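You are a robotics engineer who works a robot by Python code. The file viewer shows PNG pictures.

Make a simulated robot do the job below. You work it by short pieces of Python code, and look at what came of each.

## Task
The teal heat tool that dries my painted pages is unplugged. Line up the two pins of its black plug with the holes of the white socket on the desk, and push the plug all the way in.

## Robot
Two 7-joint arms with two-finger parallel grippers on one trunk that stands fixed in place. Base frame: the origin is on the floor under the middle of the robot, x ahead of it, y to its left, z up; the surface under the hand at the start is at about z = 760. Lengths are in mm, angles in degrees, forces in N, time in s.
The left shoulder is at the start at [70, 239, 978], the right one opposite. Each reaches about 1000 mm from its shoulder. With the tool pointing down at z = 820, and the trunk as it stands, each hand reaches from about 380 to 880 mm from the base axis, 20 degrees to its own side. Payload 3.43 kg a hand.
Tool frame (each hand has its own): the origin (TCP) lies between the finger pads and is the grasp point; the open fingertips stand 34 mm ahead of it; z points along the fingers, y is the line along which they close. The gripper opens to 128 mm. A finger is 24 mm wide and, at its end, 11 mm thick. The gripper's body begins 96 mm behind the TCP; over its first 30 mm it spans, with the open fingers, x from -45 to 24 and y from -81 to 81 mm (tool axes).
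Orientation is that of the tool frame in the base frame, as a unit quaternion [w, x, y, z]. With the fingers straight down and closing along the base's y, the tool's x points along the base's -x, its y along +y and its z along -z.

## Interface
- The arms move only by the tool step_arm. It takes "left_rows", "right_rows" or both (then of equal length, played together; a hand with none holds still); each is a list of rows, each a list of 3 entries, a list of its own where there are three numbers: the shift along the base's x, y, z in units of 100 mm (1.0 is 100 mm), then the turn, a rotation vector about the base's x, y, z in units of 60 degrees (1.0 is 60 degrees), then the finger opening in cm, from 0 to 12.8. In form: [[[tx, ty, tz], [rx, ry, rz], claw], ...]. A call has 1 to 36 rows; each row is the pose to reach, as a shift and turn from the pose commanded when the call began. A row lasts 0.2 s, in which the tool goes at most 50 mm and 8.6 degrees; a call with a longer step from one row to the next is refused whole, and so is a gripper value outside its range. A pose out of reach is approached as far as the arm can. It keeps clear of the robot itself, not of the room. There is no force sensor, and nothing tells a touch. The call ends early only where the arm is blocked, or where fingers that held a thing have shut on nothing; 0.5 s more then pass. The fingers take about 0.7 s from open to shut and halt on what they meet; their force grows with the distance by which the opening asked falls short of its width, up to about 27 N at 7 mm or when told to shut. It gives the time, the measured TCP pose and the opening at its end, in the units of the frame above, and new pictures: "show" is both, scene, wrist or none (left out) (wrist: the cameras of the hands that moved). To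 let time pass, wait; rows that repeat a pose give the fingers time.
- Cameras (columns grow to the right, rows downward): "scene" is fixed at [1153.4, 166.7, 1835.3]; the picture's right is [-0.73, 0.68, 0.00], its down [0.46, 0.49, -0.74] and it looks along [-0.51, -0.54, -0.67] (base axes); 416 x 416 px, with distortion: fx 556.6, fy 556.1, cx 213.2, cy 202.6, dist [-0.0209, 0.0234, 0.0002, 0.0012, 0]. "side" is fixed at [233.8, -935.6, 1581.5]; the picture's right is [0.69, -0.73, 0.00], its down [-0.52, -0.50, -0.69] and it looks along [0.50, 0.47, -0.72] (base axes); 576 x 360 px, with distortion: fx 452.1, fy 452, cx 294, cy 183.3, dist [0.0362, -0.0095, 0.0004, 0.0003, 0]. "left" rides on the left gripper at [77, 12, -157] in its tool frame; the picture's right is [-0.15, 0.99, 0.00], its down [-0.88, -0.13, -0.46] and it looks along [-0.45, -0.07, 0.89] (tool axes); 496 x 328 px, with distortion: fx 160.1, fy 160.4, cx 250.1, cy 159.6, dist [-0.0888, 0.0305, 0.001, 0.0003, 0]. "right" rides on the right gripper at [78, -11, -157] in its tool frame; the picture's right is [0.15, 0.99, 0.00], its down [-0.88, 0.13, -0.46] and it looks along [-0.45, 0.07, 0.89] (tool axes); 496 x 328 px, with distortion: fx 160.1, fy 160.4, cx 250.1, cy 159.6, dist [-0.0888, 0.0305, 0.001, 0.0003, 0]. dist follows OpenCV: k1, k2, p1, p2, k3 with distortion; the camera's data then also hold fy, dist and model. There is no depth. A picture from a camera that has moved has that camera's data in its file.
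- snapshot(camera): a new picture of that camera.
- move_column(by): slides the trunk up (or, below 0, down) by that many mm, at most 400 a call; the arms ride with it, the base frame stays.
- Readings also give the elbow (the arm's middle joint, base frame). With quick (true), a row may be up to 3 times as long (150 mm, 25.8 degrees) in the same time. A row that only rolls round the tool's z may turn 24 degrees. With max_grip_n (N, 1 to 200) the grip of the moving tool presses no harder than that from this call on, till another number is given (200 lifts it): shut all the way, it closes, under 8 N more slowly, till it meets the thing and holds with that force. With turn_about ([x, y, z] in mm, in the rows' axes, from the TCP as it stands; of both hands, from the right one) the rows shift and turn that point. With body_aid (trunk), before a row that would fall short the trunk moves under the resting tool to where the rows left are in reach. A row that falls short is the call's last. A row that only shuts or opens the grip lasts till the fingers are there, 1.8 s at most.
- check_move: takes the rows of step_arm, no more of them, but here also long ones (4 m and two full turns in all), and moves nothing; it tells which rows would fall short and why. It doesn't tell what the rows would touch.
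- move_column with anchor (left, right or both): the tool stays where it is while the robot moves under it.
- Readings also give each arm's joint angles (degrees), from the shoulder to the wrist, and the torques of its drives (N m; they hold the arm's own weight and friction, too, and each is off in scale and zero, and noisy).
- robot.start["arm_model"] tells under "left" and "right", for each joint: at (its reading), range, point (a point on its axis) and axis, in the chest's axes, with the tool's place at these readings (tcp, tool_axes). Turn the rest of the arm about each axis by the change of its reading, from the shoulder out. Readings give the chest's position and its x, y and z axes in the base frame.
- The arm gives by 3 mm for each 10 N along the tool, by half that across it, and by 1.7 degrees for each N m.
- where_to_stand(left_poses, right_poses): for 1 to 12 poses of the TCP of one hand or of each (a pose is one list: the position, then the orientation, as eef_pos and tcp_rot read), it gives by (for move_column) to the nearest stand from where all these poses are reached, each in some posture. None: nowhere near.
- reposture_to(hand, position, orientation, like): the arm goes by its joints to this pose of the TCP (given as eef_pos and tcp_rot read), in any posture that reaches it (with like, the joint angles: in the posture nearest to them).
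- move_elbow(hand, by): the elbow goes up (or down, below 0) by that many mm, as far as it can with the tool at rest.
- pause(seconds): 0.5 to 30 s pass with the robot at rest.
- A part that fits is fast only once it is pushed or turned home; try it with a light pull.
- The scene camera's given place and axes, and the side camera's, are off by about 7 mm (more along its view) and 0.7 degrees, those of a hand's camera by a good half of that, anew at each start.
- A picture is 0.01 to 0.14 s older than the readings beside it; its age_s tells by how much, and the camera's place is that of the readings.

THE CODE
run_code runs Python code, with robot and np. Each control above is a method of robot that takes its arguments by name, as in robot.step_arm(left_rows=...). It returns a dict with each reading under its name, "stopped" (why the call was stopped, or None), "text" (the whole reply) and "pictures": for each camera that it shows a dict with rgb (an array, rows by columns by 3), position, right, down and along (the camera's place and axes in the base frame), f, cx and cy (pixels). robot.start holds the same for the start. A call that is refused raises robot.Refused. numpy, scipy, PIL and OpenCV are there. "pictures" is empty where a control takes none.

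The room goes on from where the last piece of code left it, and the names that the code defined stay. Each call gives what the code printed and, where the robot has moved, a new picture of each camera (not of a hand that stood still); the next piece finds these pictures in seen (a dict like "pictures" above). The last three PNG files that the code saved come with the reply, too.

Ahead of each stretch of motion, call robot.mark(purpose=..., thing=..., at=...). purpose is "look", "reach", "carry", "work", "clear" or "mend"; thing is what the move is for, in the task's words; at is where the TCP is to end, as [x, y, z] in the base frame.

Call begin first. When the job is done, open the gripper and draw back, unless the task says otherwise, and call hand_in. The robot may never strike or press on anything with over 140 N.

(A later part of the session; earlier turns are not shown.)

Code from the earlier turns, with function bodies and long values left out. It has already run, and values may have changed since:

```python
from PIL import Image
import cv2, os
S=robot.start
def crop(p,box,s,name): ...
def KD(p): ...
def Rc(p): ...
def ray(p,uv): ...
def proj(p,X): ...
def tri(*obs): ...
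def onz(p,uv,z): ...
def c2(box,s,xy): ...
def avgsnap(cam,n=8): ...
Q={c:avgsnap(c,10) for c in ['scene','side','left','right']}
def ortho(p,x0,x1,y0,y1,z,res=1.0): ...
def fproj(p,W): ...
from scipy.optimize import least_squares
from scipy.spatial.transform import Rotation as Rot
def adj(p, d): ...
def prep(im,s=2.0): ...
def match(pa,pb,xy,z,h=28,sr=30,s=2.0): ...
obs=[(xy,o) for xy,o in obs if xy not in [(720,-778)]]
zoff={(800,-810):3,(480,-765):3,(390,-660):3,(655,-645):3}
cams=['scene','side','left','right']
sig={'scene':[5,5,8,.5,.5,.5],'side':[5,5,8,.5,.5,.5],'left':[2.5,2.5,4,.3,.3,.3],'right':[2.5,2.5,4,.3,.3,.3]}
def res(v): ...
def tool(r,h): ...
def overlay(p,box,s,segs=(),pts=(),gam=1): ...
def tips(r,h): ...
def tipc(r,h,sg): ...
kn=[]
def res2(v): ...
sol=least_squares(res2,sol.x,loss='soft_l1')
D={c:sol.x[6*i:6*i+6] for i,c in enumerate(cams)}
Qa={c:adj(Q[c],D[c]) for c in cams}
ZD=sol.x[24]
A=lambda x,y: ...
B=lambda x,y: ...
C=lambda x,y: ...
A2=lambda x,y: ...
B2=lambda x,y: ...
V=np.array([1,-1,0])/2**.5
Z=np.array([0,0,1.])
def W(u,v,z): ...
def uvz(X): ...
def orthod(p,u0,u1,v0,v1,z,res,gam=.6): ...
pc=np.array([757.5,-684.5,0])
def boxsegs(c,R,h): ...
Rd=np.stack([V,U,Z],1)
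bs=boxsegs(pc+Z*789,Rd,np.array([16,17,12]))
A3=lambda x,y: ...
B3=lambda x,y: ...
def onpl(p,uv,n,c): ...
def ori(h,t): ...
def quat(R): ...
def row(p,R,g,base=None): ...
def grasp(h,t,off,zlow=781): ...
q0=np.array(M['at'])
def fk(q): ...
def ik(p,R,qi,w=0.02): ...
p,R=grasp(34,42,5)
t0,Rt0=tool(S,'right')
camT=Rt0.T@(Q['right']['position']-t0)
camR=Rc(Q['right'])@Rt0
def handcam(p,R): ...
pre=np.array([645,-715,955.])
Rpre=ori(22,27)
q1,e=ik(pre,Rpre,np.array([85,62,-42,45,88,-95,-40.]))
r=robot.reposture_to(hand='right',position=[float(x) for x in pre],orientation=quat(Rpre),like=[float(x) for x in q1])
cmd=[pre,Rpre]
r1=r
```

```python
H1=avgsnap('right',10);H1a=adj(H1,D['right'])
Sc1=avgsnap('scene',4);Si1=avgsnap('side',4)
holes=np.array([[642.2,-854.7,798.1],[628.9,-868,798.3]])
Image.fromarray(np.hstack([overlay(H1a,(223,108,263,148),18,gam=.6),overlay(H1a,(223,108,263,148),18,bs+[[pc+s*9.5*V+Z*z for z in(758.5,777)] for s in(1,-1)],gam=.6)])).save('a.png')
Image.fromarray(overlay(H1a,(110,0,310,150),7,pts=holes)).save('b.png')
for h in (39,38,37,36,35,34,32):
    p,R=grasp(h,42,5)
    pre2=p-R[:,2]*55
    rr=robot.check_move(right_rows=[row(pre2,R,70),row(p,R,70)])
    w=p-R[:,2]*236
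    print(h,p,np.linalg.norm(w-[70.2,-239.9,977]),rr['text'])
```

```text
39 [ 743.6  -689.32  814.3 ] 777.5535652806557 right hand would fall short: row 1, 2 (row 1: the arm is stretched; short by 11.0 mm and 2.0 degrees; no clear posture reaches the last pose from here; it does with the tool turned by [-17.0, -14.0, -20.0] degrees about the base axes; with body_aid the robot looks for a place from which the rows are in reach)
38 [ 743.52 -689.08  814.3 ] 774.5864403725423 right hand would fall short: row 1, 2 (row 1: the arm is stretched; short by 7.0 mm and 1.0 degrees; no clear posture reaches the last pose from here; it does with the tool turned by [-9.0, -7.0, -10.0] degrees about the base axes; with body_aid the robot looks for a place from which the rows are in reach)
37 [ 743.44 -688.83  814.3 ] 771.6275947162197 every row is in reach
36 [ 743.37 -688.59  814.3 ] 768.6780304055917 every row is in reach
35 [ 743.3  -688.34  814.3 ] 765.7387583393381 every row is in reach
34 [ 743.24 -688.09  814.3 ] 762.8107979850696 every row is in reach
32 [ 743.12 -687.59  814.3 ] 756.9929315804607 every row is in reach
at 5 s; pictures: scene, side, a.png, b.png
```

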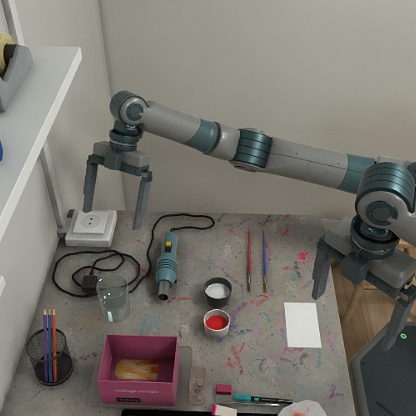

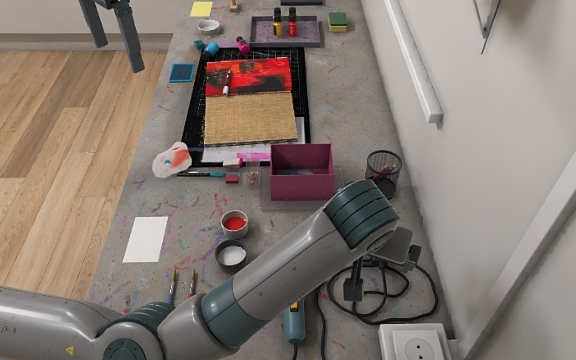

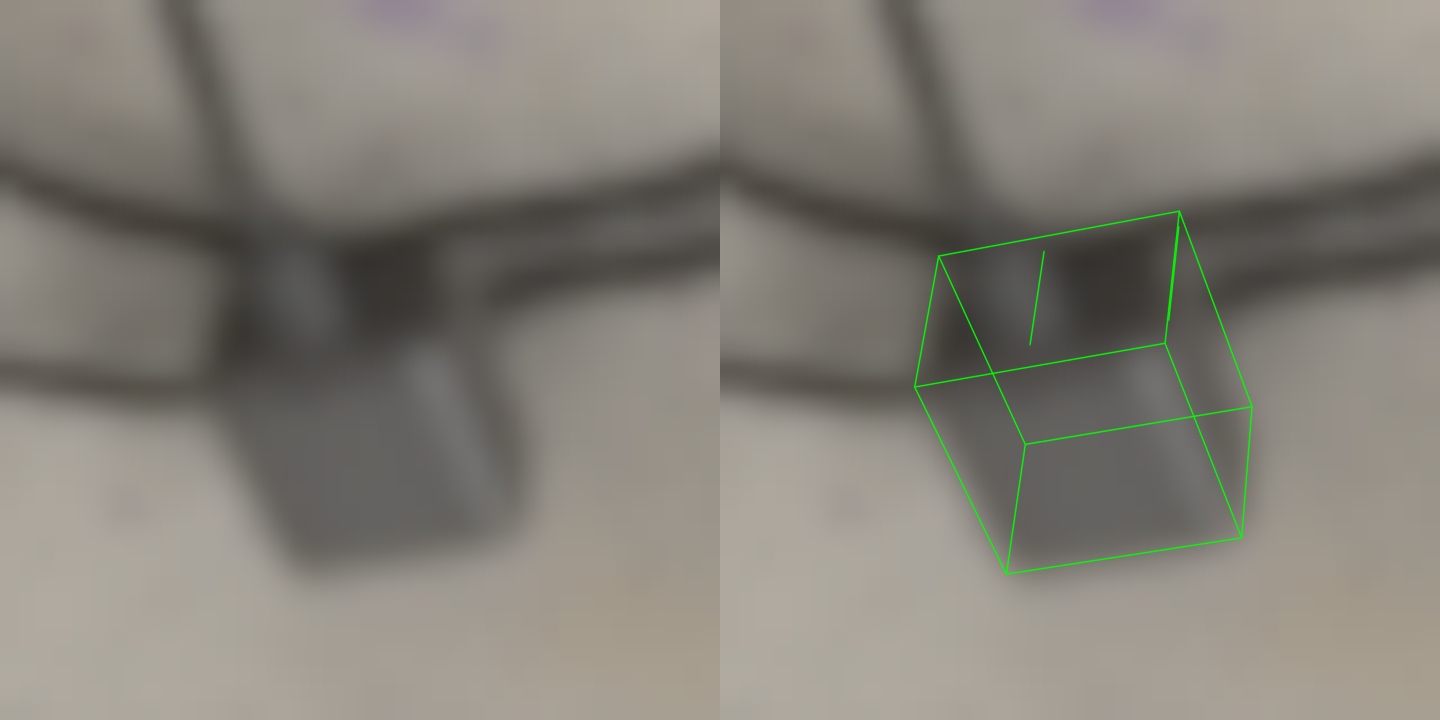

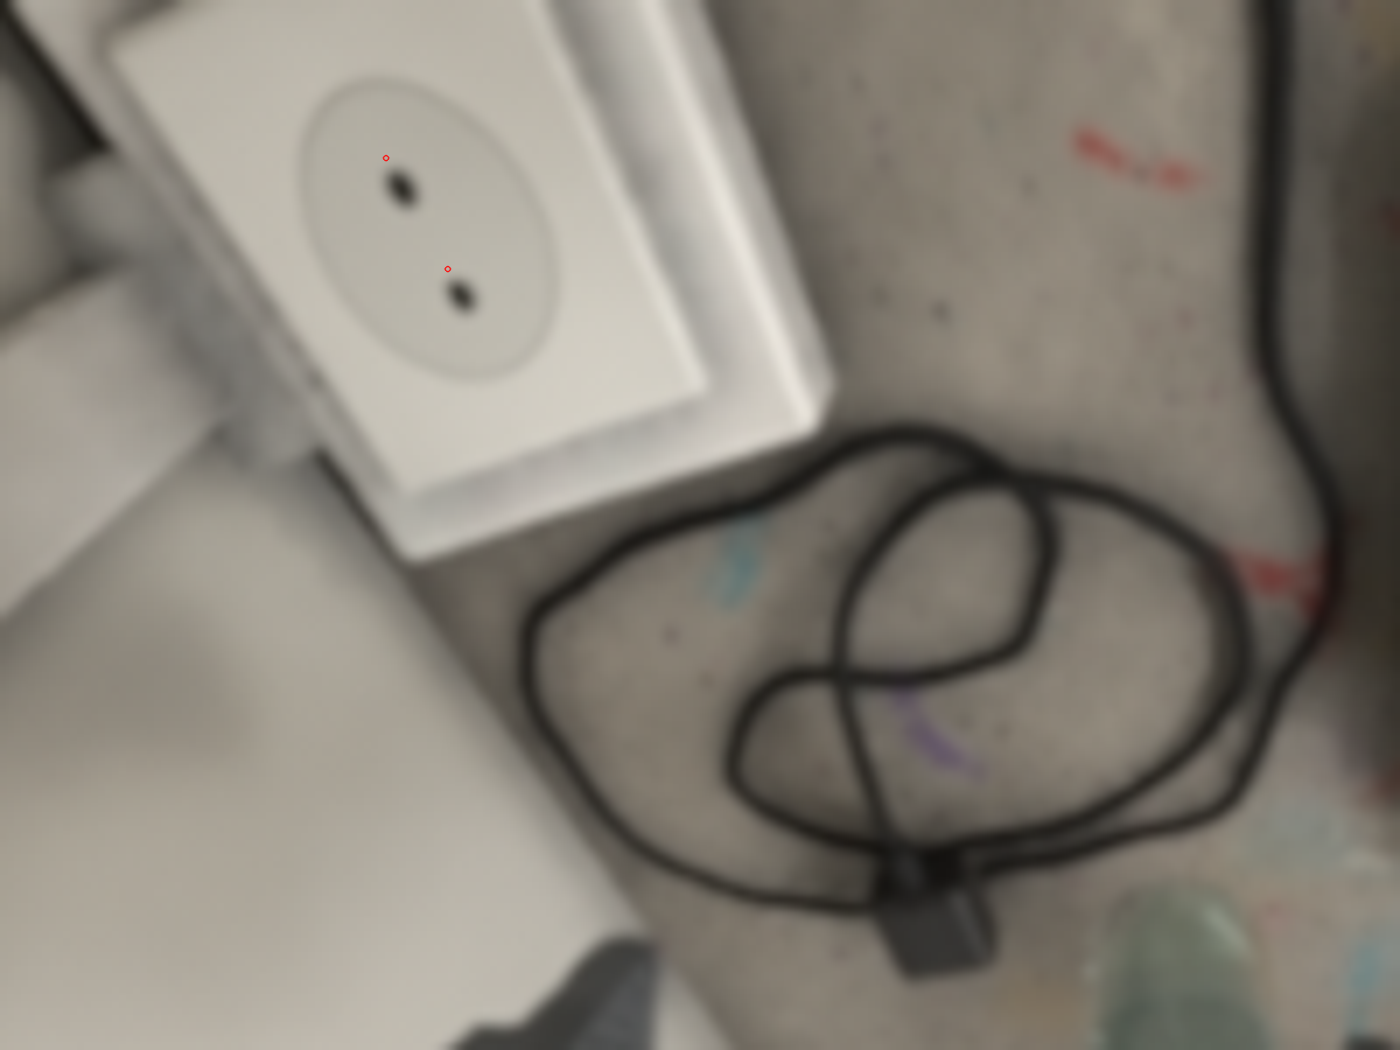

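```python
from scipy.spatial.transform import Slerp
from scipy.interpolate import CubicSpline
gcur=128
def lin(p,R,g,n,ease=True):
    sl=Slerp([0,1],Rot.from_matrix([cmd[1],R]));out=[]
    for k in range(1,n+1):
        s=k/n
        if ease: s=0.5*s+0.5*s*s*(3-2*s)
        out.append((cmd[0]+(p-cmd[0])*s,sl(min(s,1)).as_matrix(),gcur+(g-gcur)*s))
    return out
def go(path,check=True,**kw):
    global cmd,gcur
    rows=[row(*x) for x in path]
    if check:
        t=robot.check_move(right_rows=rows)['text']
        if 'every row' not in t: print('NOT RUN',t);return None
    r=robot.step_arm(right_rows=rows,**kw)
    cmd=[np.array(path[-1][0]),path[-1][1]];gcur=path[-1][2]
    t,R=tool(r,'right')
    print('stopped',r['stopped'],'t',r['t'],'pos',t,'err',t-cmd[0],'roterr',np.degrees(Rot.from_matrix(R@cmd[1].T).as_rotvec()),'gap',r['right_finger_gap'])
    print('q',r['right_joint angles'],'tau',r['right_joint torques'],'chest',r['chest position'])
    return r
p,R=grasp(35,42,5)
pre2=p-R[:,2]*50
robot.mark(purpose='reach',thing='black plug',at=[float(x) for x in pre2])
r2=go(lin(pre2,R,60,8))
H2=avgsnap('right',10);H2a=adj(H2,D['right']);Sc2=avgsnap('scene',4);Si2=avgsnap('side',4)
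c=fproj(H2a,pc+Z*785)[0].round().astype(int);bx=(c[0]-25,c[1]-25,c[0]+25,c[1]+25)
Image.fromarray(np.hstack([overlay(H2a,bx,14,gam=.6),overlay(H2a,bx,14,bs+[[pc+s*9.5*V+Z*z for z in(758.5,777)] for s in(1,-1)],gam=.6)])).save('a.png')
```

```text
stopped None t 8.3 pos [ 715.5 -707.8  852.3] err [-0.4  -0.27  0.85] roterr [ 0.16  0.17 -0.14] gap 59.9
q [81.4, 55.9, -37.2, 28.6, 85.5, -89.1, -65.5] tau [22.19, 5.08, 5.5, 5.65, 0.85, 0.41, 0.1] chest [4.2, -2.7, 976.1]
at 8 s; pictures: scene, right, side, a.png
```

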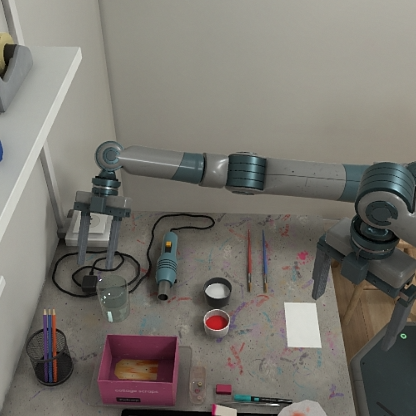

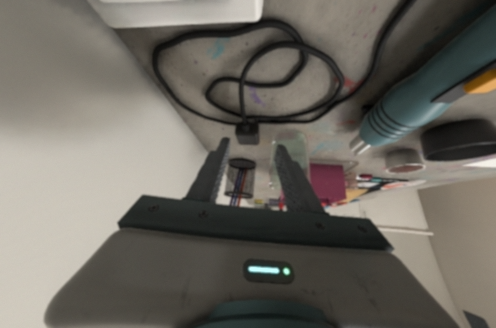

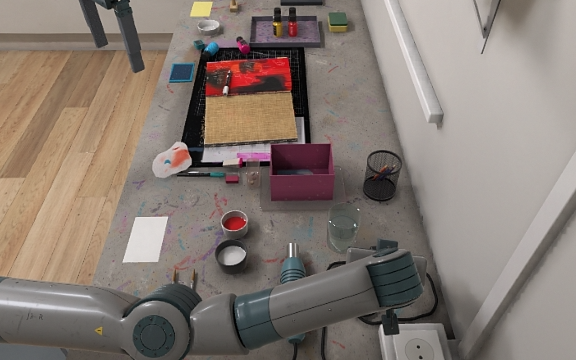

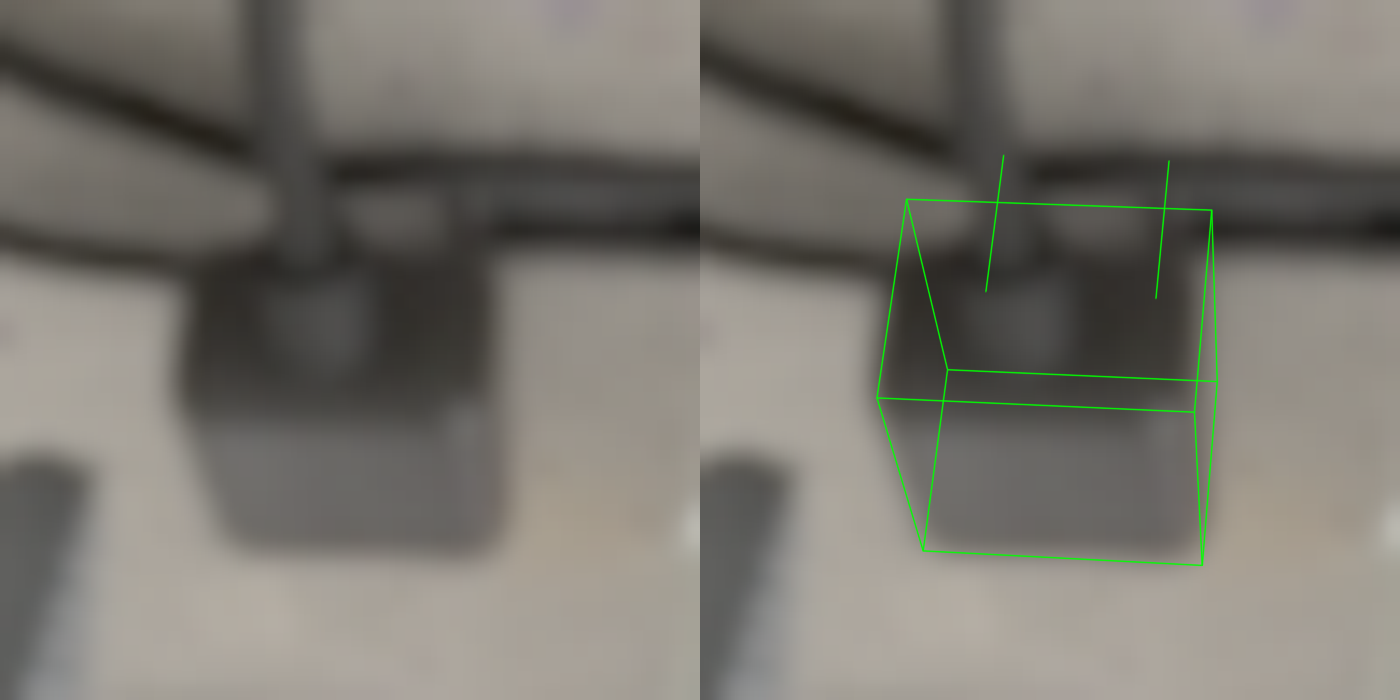

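```python
H2=avgsnap('right',40);H2a=adj(H2,D['right'])
def deconv(p,s=1.0,n=30):
    f=p['rgbf'].astype(np.float64)+2;e=f.copy()
    for i in range(n): e*=cv2.GaussianBlur(f/cv2.GaussianBlur(e,(0,0),s),(0,0),s)
    q=dict(p);q['rgbf']=np.clip(e-2,0,255);q['rgb']=q['rgbf'].astype(np.uint8);return q
Image.fromarray(np.hstack([overlay(deconv(H2a,.9,40),bx,14,gam=.6),overlay(deconv(H1a,.9,30),(218,103,268,153),14,gam=.6)])).save('a.png')
Si1a=adj(Si1,D['side'])
ims=[ortho(p_,400,950,-900,-350,ZD,.8) for p_ in (Qa['scene'],Qa['side'],H1a,H2a)]
Image.fromarray(np.vstack([np.hstack(ims[:2]),np.hstack(ims[2:])])).save('b.png')
Image.fromarray(np.hstack([overlay(adj(Sc1,D['scene']),(70,160,160,250),8,tips(r1,'right')),overlay(adj(Sc2,D['scene']),(55,190,145,280),8,tips(r2,'right'))])).save('c.png')
```

```text
at 8 s; pictures: a.png, b.png, c.png
```

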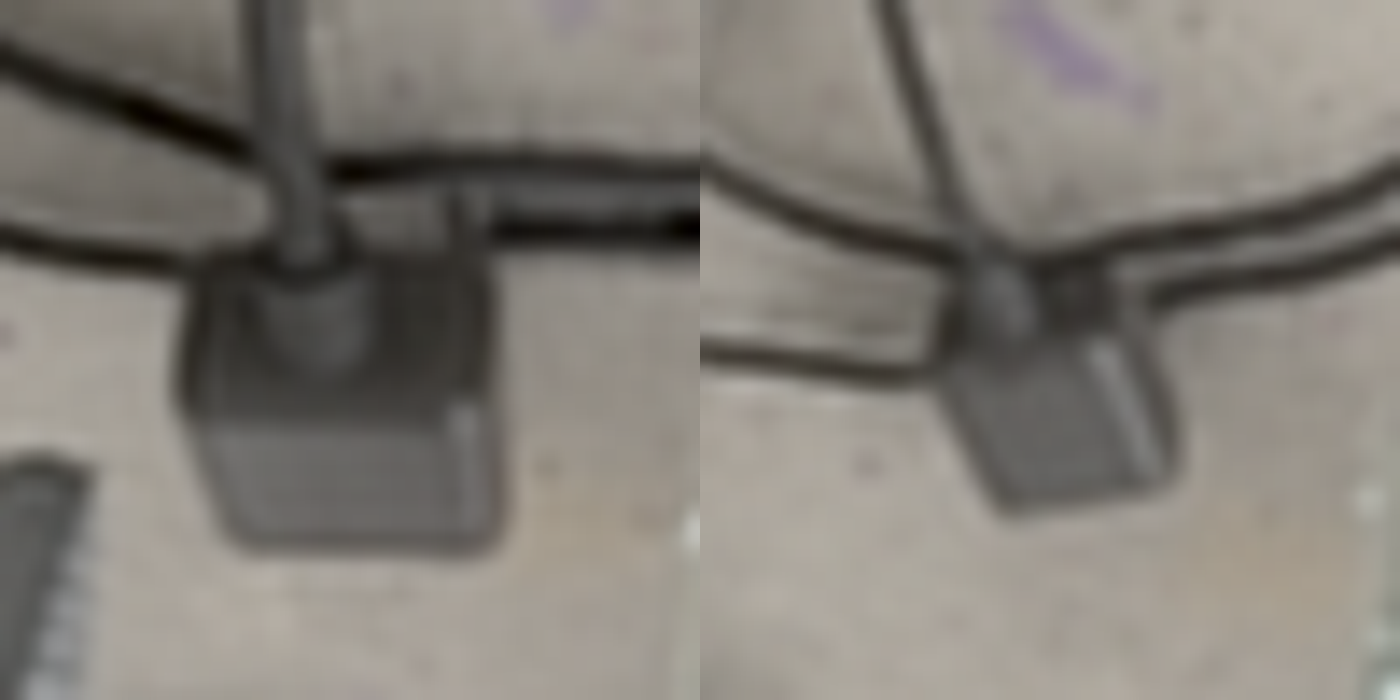

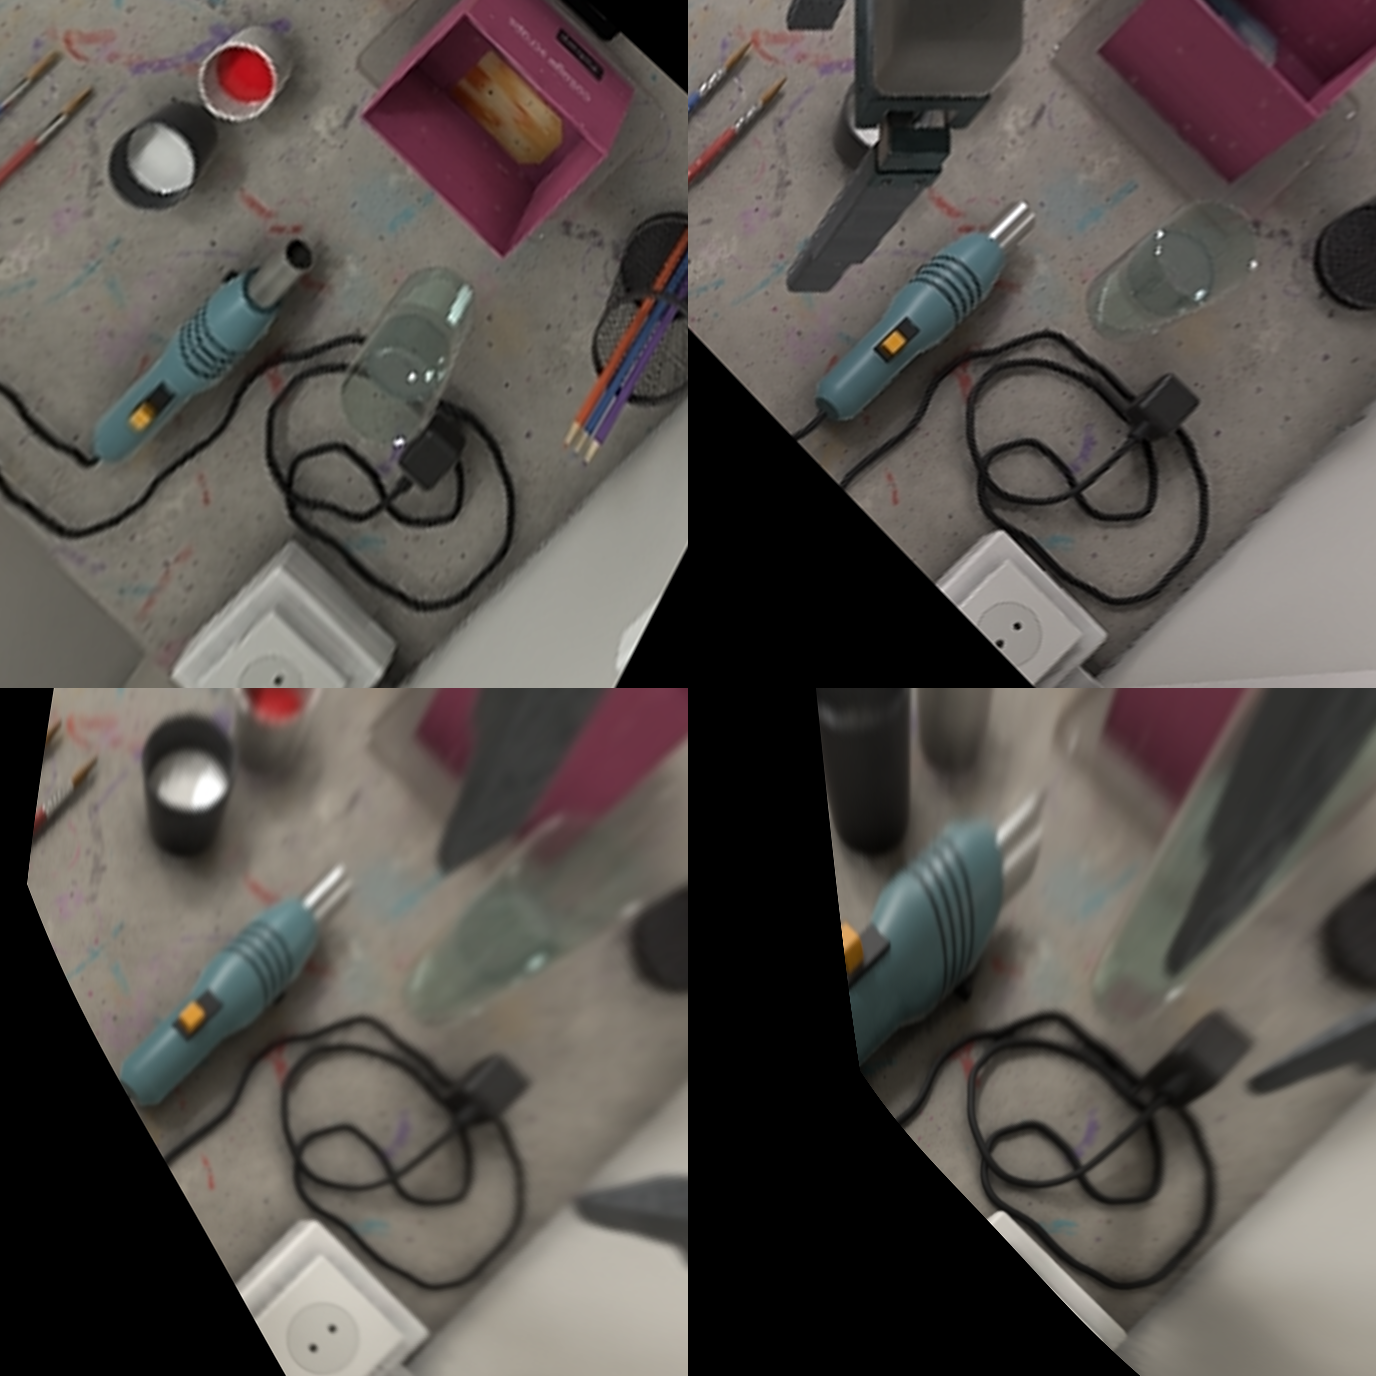

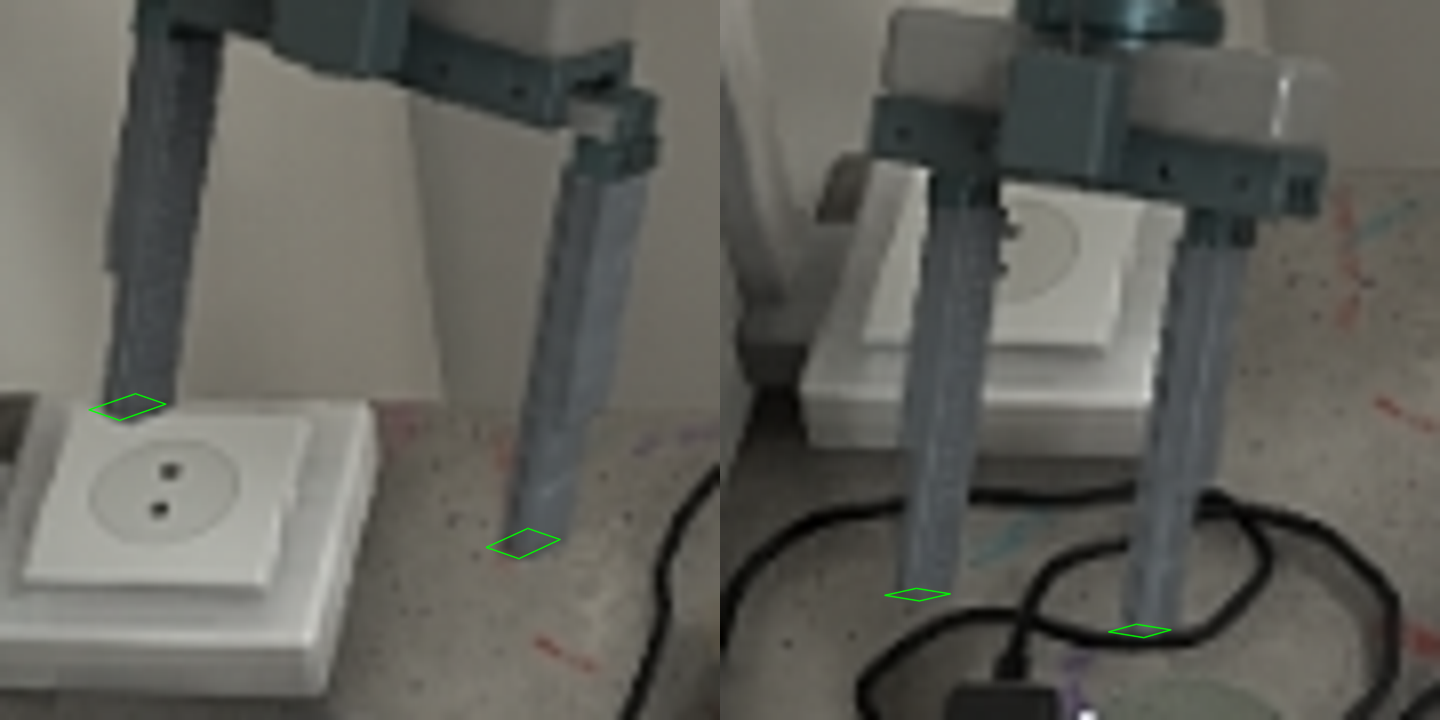

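```python
def blob(p,uv,rad=3,dark=True):
    g=p['rgbf'].mean(2);u,v=np.round(uv).astype(int)
    ys,xs=np.mgrid[max(v-rad,0):min(v+rad+1,g.shape[0]),u-rad:u+rad+1];d=g[ys,xs]
    def f(k):
        dx=xs-k[0];dy=ys-k[1]
        return (k[2]-k[3]*np.exp(-.5*(k[4]*dx*dx+k[5]*dy*dy+2*k[6]*dx*dy))-d).ravel()
    return least_squares(f,[uv[0],uv[1],d.max(),d.max()-d.min(),.6,.6,0]).x[:2]
HV={'H0':(Q['right'],S),'H1':(H1,r1),'H2':(H2,r2)}
PTS={};OB=[]   # PTS name->(kind,init)
for k,(xy,o) in enumerate(obs):
    PTS[f'd{k}']=('desk',np.array([xy[0]-15,xy[1]-3,zoff.get(xy,0)],float))
    for c,uv in o.items(): OB.append(('H0' if c=='right' else c,f'd{k}',uv,.25))
f2=[((205,490),'scene H1'),((368,540),'scene H1 H2'),((398,452),'H1 H2'),((258,205),'scene H1'),((400,210),'scene H1 H2'),((100,285),'scene H1'),((60,235),'scene H1'),((85,42),'scene H1'),((45,150),'scene H1')]
vv={'scene':Qa['scene'],'H1':H1a,'H2':H2a}
for k,((u,v),cs) in enumerate(f2):
    xy=(400+.8*u,-350-.8*v);ref=Qa['side'] if k<5 else Si1a
    PTS[f'e{k}']=('desk',np.array([*xy,0.]));OB.append(('side',f'e{k}',fproj(ref,[*xy,ZD])[0],.25));s=''
    for c in cs.split():
        m,sc=match(ref,vv[c],xy,ZD,h=13 if k in(1,2) else 22,sr=12,s=1.5)
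        if m is not None:
            s+=f' {c} {np.round(np.array(m)-xy,1)} {sc:.2f}'
            if sc>.65: OB.append((c,f'e{k}',fproj(vv[c],[*m,ZD])[0],.3 if c=='scene' else .5))
    print(xy,s)
H1c=lambda x,y:c2((110,0),7,(x,y))
for n,X,a,b,c_,h in [('h1',holes[0],(359,202),(710,881),(237,353),(461,295)),('h2',holes[1],(367,173),(724,944),(193,336),(401,188))]:
    PTS[n]=('free',X.copy())
    OB+=[('scene',n,blob(Q['scene'],A(*a)[1],2),.15),('side',n,blob(Q['side'],B(*b)[1],3),.15),('left',n,blob(Q['left'],C(*c_)[1],3),.2),('H1',n,blob(H1,H1c(*h),5),.15)]
Image.fromarray(np.hstack([overlay(deconv(H2a,.9,15),(80,0,280,60),7)])).save('a.png')
Image.fromarray(np.vstack([overlay(deconv(H2a,.9,15),(170,110,340,220),8,tips(r2,'right')),overlay(deconv(H1a,.9,15),(170,110,340,190),8,tips(r1,'right'))])).save('b.png')
```

```text
(564.0, -742.0)  scene [-0.9  0.1] 0.56 H1 [4.7 3.9] 0.92
(694.4000000000001, -782.0)  scene [-4.5 -1.8] 0.92 H1 [2.  2.7] 0.98 H2 [3.1 3.1] 0.98
(718.4000000000001, -711.6)  H1 [3.3 0.9] 0.88 H2 [3.2 3.8] 0.98
(606.4, -514.0)  scene [ 0.2 -0.5] 0.92
(720.0, -518.0)  scene [-2.8 -2.2] 0.64 H1 [2.2 1.9] 0.94 H2 [2.3 1.9] 0.90
(480.0, -578.0) 
(448.0, -538.0)  scene [ 0.9 -6.6] 0.17
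(468.0, -383.6)  scene [ 0.6 -0.1] 0.95 H1 [3.6 1.7] 0.76
(436.0, -470.0)
at 8 s; pictures: a.png, b.png
```

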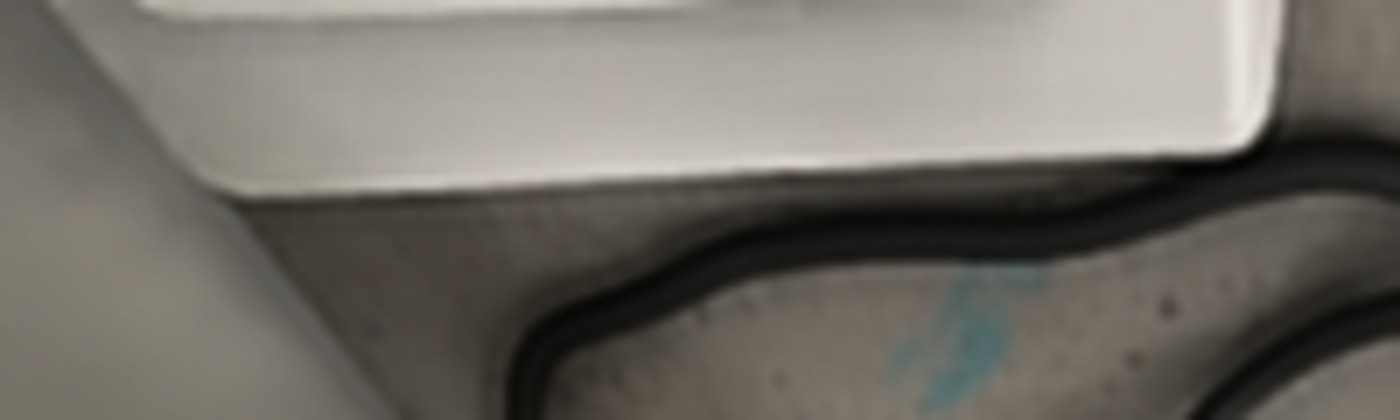

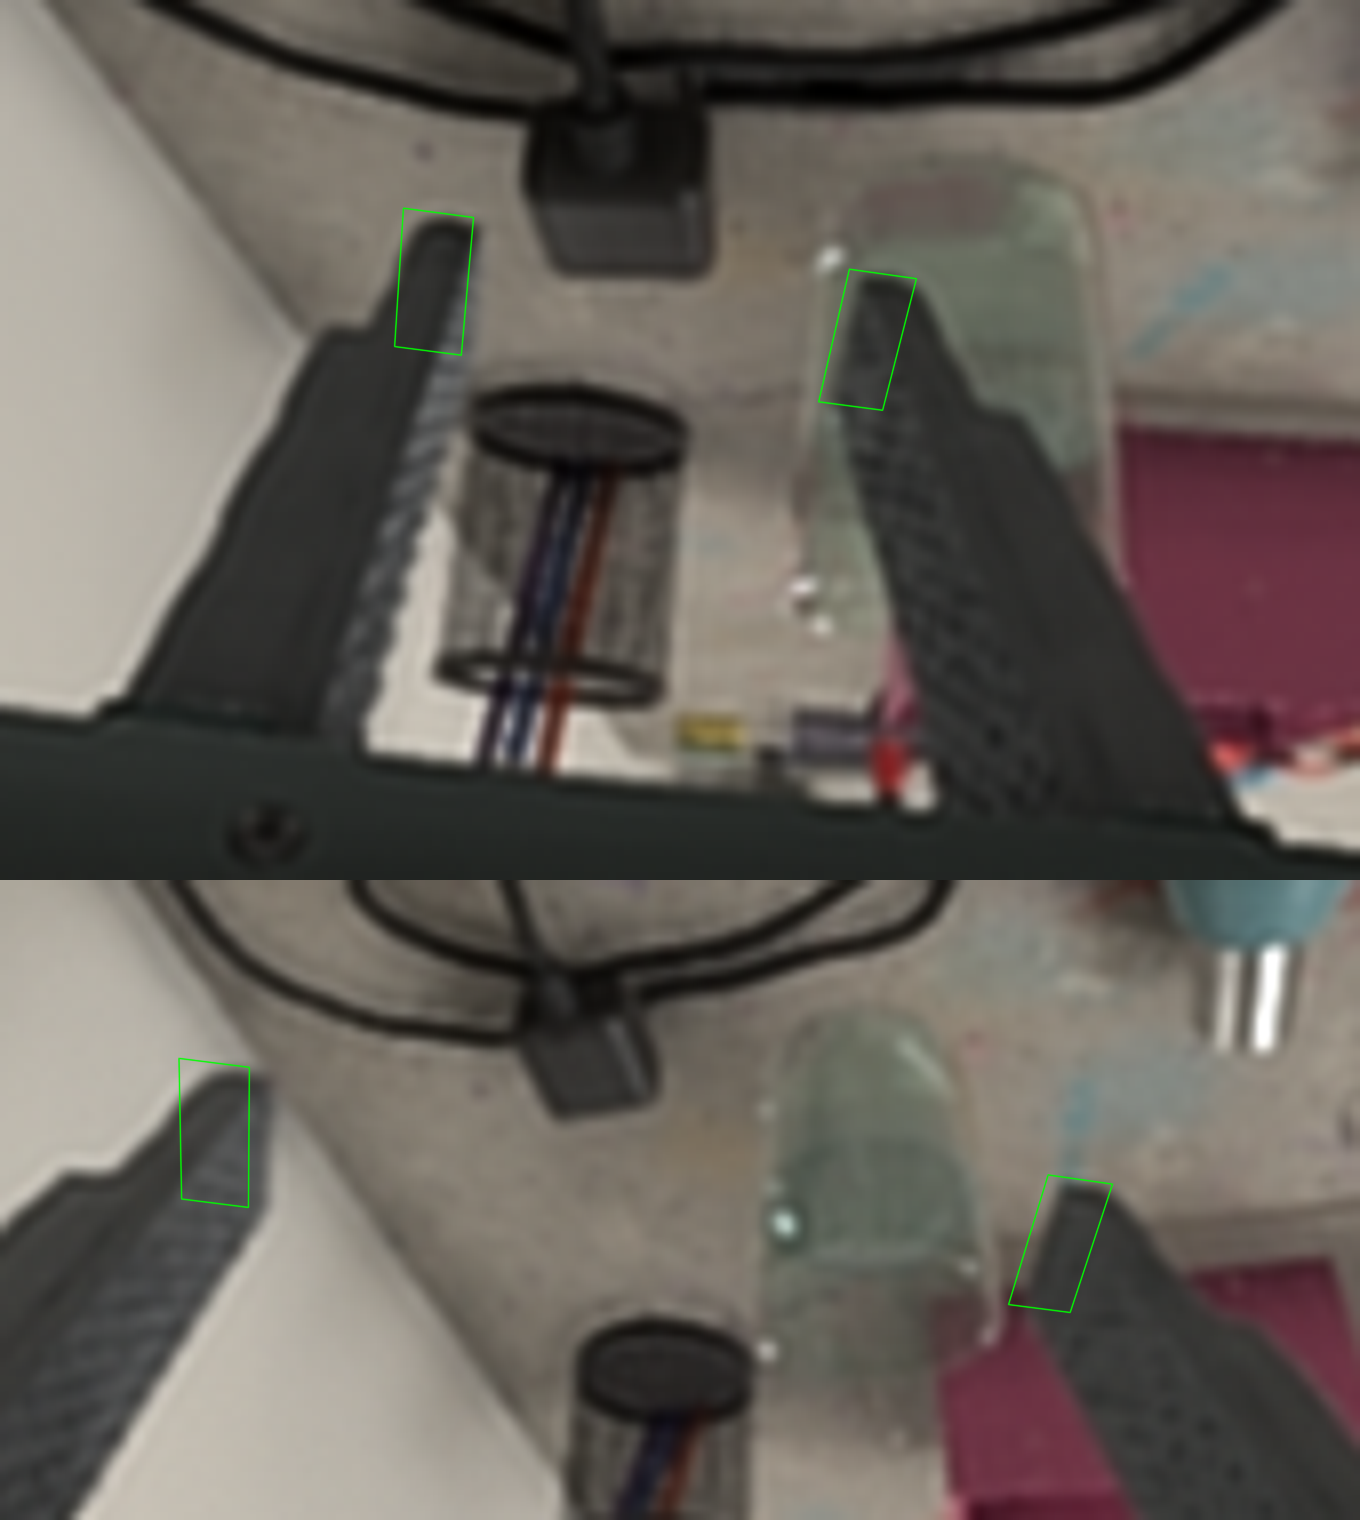

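```python
def toolc(H):
    R=Rc(H).T@camR;u,s,vt=np.linalg.svd(R);R=u@vt
    return H['position']-R@camT,R
for H,r_ in [(H1,r1),(H2,r2)]:
    a,b=toolc(H);c_,d=tool(r_,'right');print(a,a-c_,np.degrees(Rot.from_matrix(b@d.T).as_rotvec()))
print(D['right'],cmd[0])
```

```text
[ 645.49 -713.3   955.27] [-0.01  2.6  -0.13] [0.03 0.16 0.14]
[ 715.07 -706.28  852.29] [-0.43  1.52 -0.01] [-0.14 -0.04  0.11]
[-0.95 -3.81 -1.34  0.32  0.2  -0.28] [ 715.9  -707.53  851.45]
at 8 s; pictures: none, as the robot has not moved
```

```python
VW={'H0':Q['right'],'H1':H1,'H2':H2}
KN=[] # (camera/view, hand view, tool point, uv, sigma)
for (c,X,uv),(h,sg) in zip(kn,[('right',-1),('right',1),('left',-1),('left',1),('right',1),('right',-1),('left',1),('left',-1),('right',-1),('right',1),('left',-1),('left',1)]):
    if h=='right': KN.append(('H0' if c=='right' else c,'H0',np.array([0,sg*69.4,34]),uv,.5))
    else: KN.append((c,None,X,uv,1.5 if c!='left' else .5))
for hv,r_,sg,off in [('H1',r1,-1,(10,4)),('H1',r1,1,(12,0)),('H2',r2,-1,(9,-1)),('H2',r2,1,(10,0))]:
    KN.append(('scene',hv,np.array([0,sg*(r_['right_finger_gap']/2+5.5),34]),fproj(Qa['scene'],tipc(r_,'right',sg))[0]+np.array(off)/8,.5))
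for sg,off in [(-1,(9,4)),(1,(10,2))]:
    KN.append(('H2','H2',np.array([0,sg*35.45,34]),fproj(H2a,tipc(r2,'right',sg))[0]+np.array(off)/8,.5))
PTS['ptop']=('free',np.array([757.5,-684.5,801]))
OB+=[('scene','ptop',A2(392,325)[1],.4),('side','ptop',B2(425,345)[1],.4),('H1','ptop',c2((218,103),14,(1055-700,425)),.5),('H2','ptop',c2(bx,14,(345,490)),.5)]
OB=[o for o in OB if not(o[0]=='scene' and o[1]=='e1')]
def BA(sv=(1.2,1.2,1.2,.2,.2,.2)):
    from collections import Counter
    cnt=Counter(o[1] for o in OB);names=[n for n in PTS if cnt[n]>1];views=list(VW);T={v:toolc(VW[v]) for v in views}
    n0=25+6*len(views);idx={};x0=[]
    for n in names:
        k,X=PTS[n];idx[n]=n0+len(x0);x0+=list(X[:2] if k=='desk' else X)
    def unpack(v):
        cs={c:adj(Q[c],v[6*i:6*i+6]) for i,c in enumerate(cams[:3])};ts={}
        for j,w in enumerate(views):
            d=v[25+6*j:31+6*j];p=T[w][0]+d[:3];R=Rot.from_rotvec(np.radians(d[3:])).as_matrix()@T[w][1];ts[w]=(p,R)
            q=dict(VW[w]);q['position']=p+R@camT;q['right'],q['down'],q['along']=camR@R.T;cs[w]=adj(q,v[18:24])
        X={n:(np.array([v[idx[n]],v[idx[n]+1],v[24]+PTS[n][1][2]]) if PTS[n][0]=='desk' else v[idx[n]:idx[n]+3]) for n in names}
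        return cs,ts,X
    ob=[o for o in OB if o[1] in idx]
    def f(v):
        cs,ts,X=unpack(v)
        r=[v[:24]/np.concatenate([sig[c] for c in cams]),v[25:n0]/np.tile(sv,len(views))]
        r+=[(fproj(cs[c],X[n])[0]-uv)/s for c,n,uv,s in ob]
        r+=[(fproj(cs[c],x if h is None else ts[h][0]+ts[h][1]@x)[0]-uv)/s for c,h,x,uv,s in KN]
        r.append([(X['h1'][2]-X['h2'][2])/.02])
        return np.concatenate(r)
    s=least_squares(f,np.r_[sol.x[:25],np.zeros(6*len(views)),x0],loss='soft_l1',max_nfev=40)
    print(s.x[:24].reshape(4,6),'zd',s.x[24]);print(s.x[25:n0].reshape(-1,6))
    rr=s.fun[n0-1:-1].reshape(-1,2)
    print('big',[(o[0],o[1],e.round(1)) for o,e in zip(ob+KN,rr) if np.abs(e).max()>2])
    return unpack(s.x),s.x
(CS,TS,XS),vx=BA()
print(XS['h1'],XS['h2'],np.linalg.norm(XS['h1']-XS['h2']),XS['ptop'])
pt=XS['ptop'];pc2=np.array([pt[0],pt[1],0])
bs=boxsegs(pt-Z*10,Rd,np.array([16.5,17,10]))+[[pc2+s*9.5*V+Z*z for z in(vx[24],pt[2]-20)] for s in(1,-1)]
def around(p,X,h,s,segs=(),pts=(),gam=.6):
    c=fproj(p,X)[0].round().astype(int);return overlay(p,(c[0]-h,c[1]-h,c[0]+h,c[1]+h),s,segs,pts,gam)
ims=[around(CS[c] if c[0]!='H' else deconv(CS[c],.9,20),pt-Z*15,20,17,bs) for c in('scene','side','H1','H2')]
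Image.fromarray(np.vstack([np.hstack(ims[:2]),np.hstack(ims[2:])])).save('a.png')
```

```text
[[ 1.83 -3.36 15.47 -0.6  -0.21  0.12]
 [ 3.3  -3.77  2.52  0.06  0.22  0.5 ]
 [-0.88  2.74  2.06 -0.08  0.25 -0.18]
 [-1.37 -3.53 -2.52  0.2   0.15 -0.12]] zd 759.1917648114456
[[ 2.28  0.43 -0.15 -0.01 -0.13 -0.04]
 [-0.71 -0.49  0.47 -0.01  0.01  0.01]
 [-0.45 -0.2  -0.32  0.04  0.    0.03]]
big [('scene', 'd13', array([ 0.3, -2.4])), ('left', 'd14', array([2.1, 0.6])), ('side', 'ptop', array([-0.1,  2. ]))]
[ 644.65 -853.12  799.3 ] [ 631.45 -866.56  799.3 ] 18.84064164866708 [ 758.68 -683.89  800.08]
at 8 s; pictures: a.png
```

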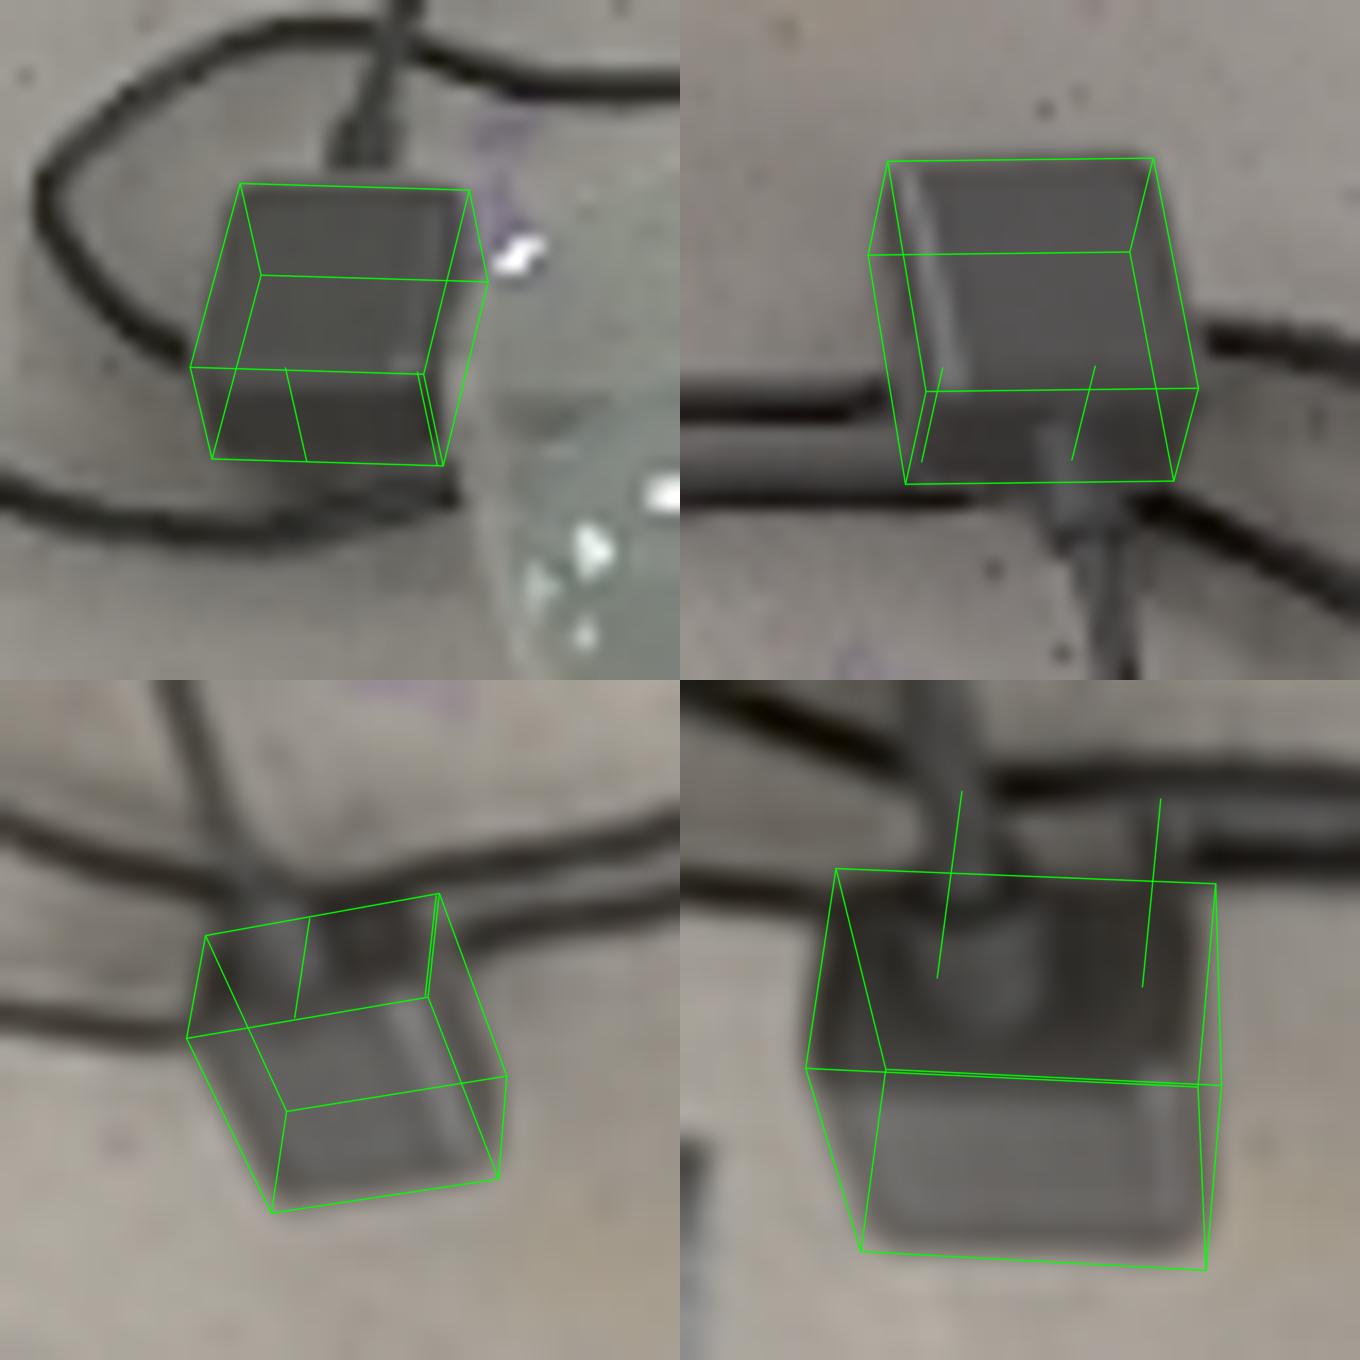

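```python
def grasp(h,t,off,zlow=781):
    R=ori(h,t)
    low=np.array([pt[0]+.4,pt[1]+.2,zlow])+R[:,1]*off
    return low-R@np.array([12,0,34]),R
pg,Rg=grasp(35,42,3.5)
robot.mark(purpose='reach',thing='black plug',at=[float(x) for x in pg])
r3=go(lin(pg,Rg,60,5))
H3=avgsnap('right',20);Sc3=avgsnap('scene',4);Si3=avgsnap('side',4)
print(toolc(H3)[0]-pg)
H3a=adj(H3,vx[18:24])
def tipsH(H,g):
    t,R=toolc(H);g=g/2
    return [[t+R@np.array([x,sg*g,z]) for x,z in [(-12,0),(-12,34),(12,34),(12,0)]] for sg in(1,-1)]
Image.fromarray(np.hstack([around(deconv(H3a,.9,20),pt-Z*15,40,9,bs+tipsH(H3,60)),around(adj(Sc3,vx[:6]),pt-Z*15,30,12,bs+tipsH(H3,60))])).save('a.png')
```

```text
stopped None t 9.8 pos [ 745.4 -689.8  814.9] err [-0.34 -1.04  0.6 ] roterr [ 0.16  0.17 -0.14] gap 59.9
q [81.6, 50.8, -37.3, 20.9, 84.0, -85.2, -69.7] tau [24.62, 3.67, 4.37, 5.54, 0.72, 0.35, 0.08] chest [4.3, -2.6, 976.1]
[-0.05  0.22  1.28]
at 10 s; pictures: scene, right, side, a.png
```

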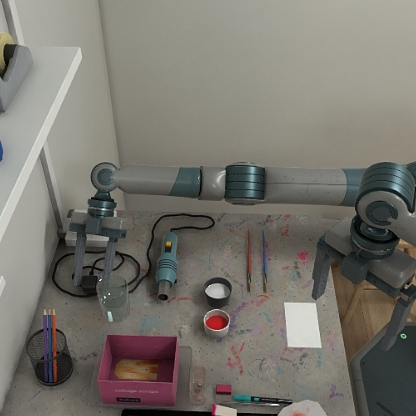

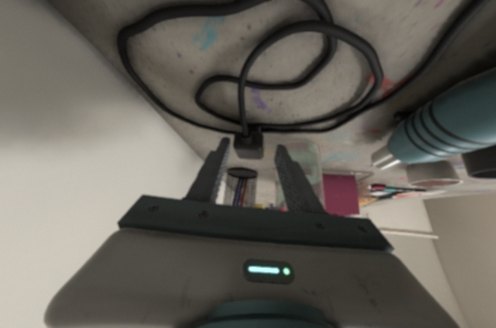

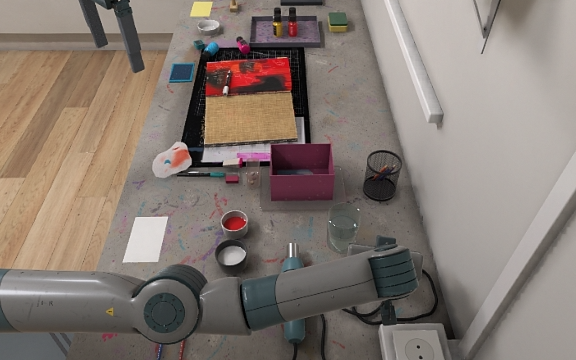

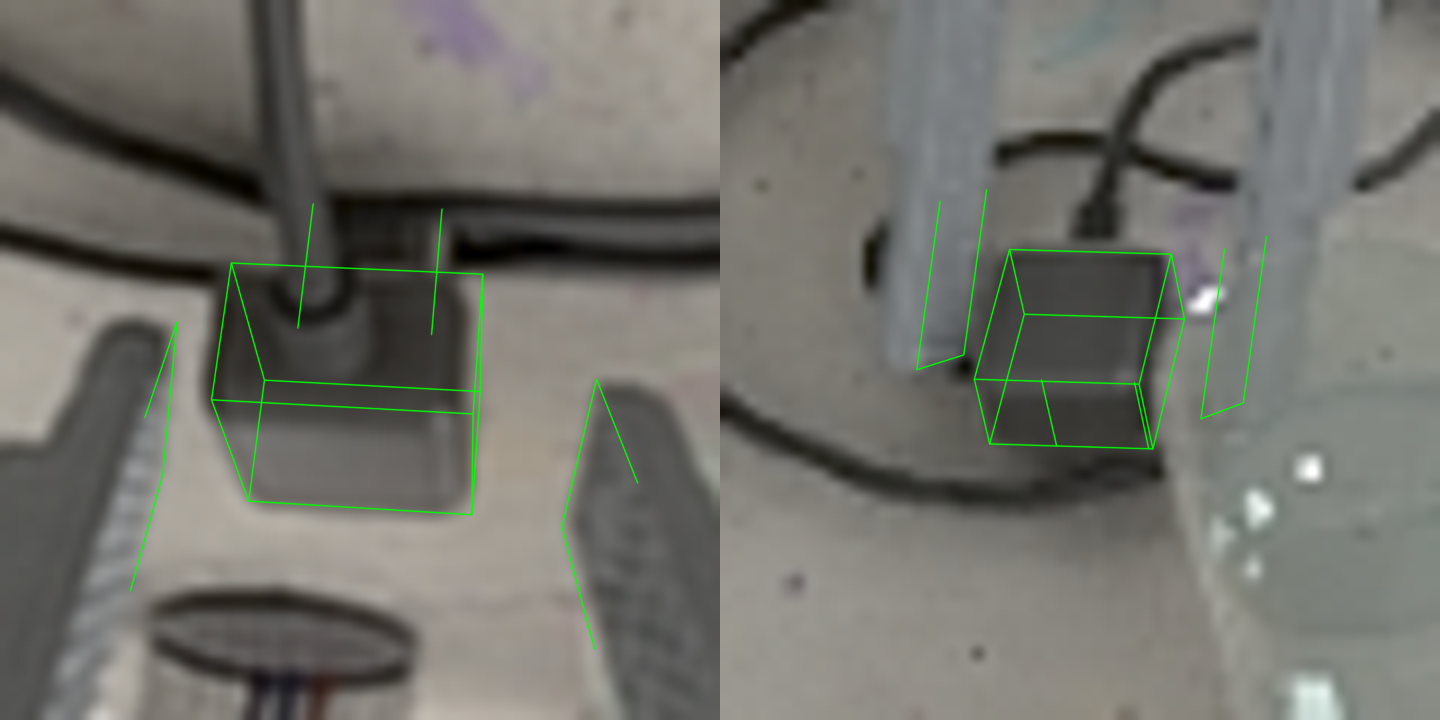

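```python
robot.mark(purpose='reach',thing='black plug',at=[float(x) for x in pg])
r4=go([(pg,Rg,0)],check=False)
H4=avgsnap('right',20);Sc4=avgsnap('scene',4);Si4=avgsnap('side',4)
print(toolc(H4)[0]-pg)
H4a=adj(H4,vx[18:24]);g4=r4['right_finger_gap']
t4,R4=toolc(H4)
c4=pt+R4[:,1]*((t4-pt)@R4[:,1])
Rp=Rot.from_euler('z',-10,degrees=True).as_matrix()@Rd
def plugsegs(top,Rp,L=40.5): return boxsegs(top-Rp[:,2]*10,Rp,np.array([16.5,17,10]))+[[top+s*9.5*Rp[:,0]-Rp[:,2]*z for z in(20,L)] for s in(1,-1)]
ims=[np.hstack([around(deconv(H4a,.9,20),pt-Z*15,30,12,s_),around(adj(Sc4,vx[:6]),pt-Z*15,20,18,s_)]) for s_ in([],plugsegs(c4,Rp)+tipsH(H4,33))]
Image.fromarray(np.vstack(ims)).save('a.png')
```

```text
stopped None t 11.2 pos [ 746.1 -687.7  814.9] err [0.36 1.06 0.6 ] roterr [ 0.12 -0.11  0.17] gap 35.4
q [81.3, 51.0, -37.1, 21.5, 84.1, -85.1, -69.6] tau [23.19, 5.12, 4.11, 6.15, 0.71, 0.14, 0.05] chest [4.3, -2.6, 976.2]
[-0.8   0.72  0.06]
at 11 s; pictures: scene, right, side, a.png
```

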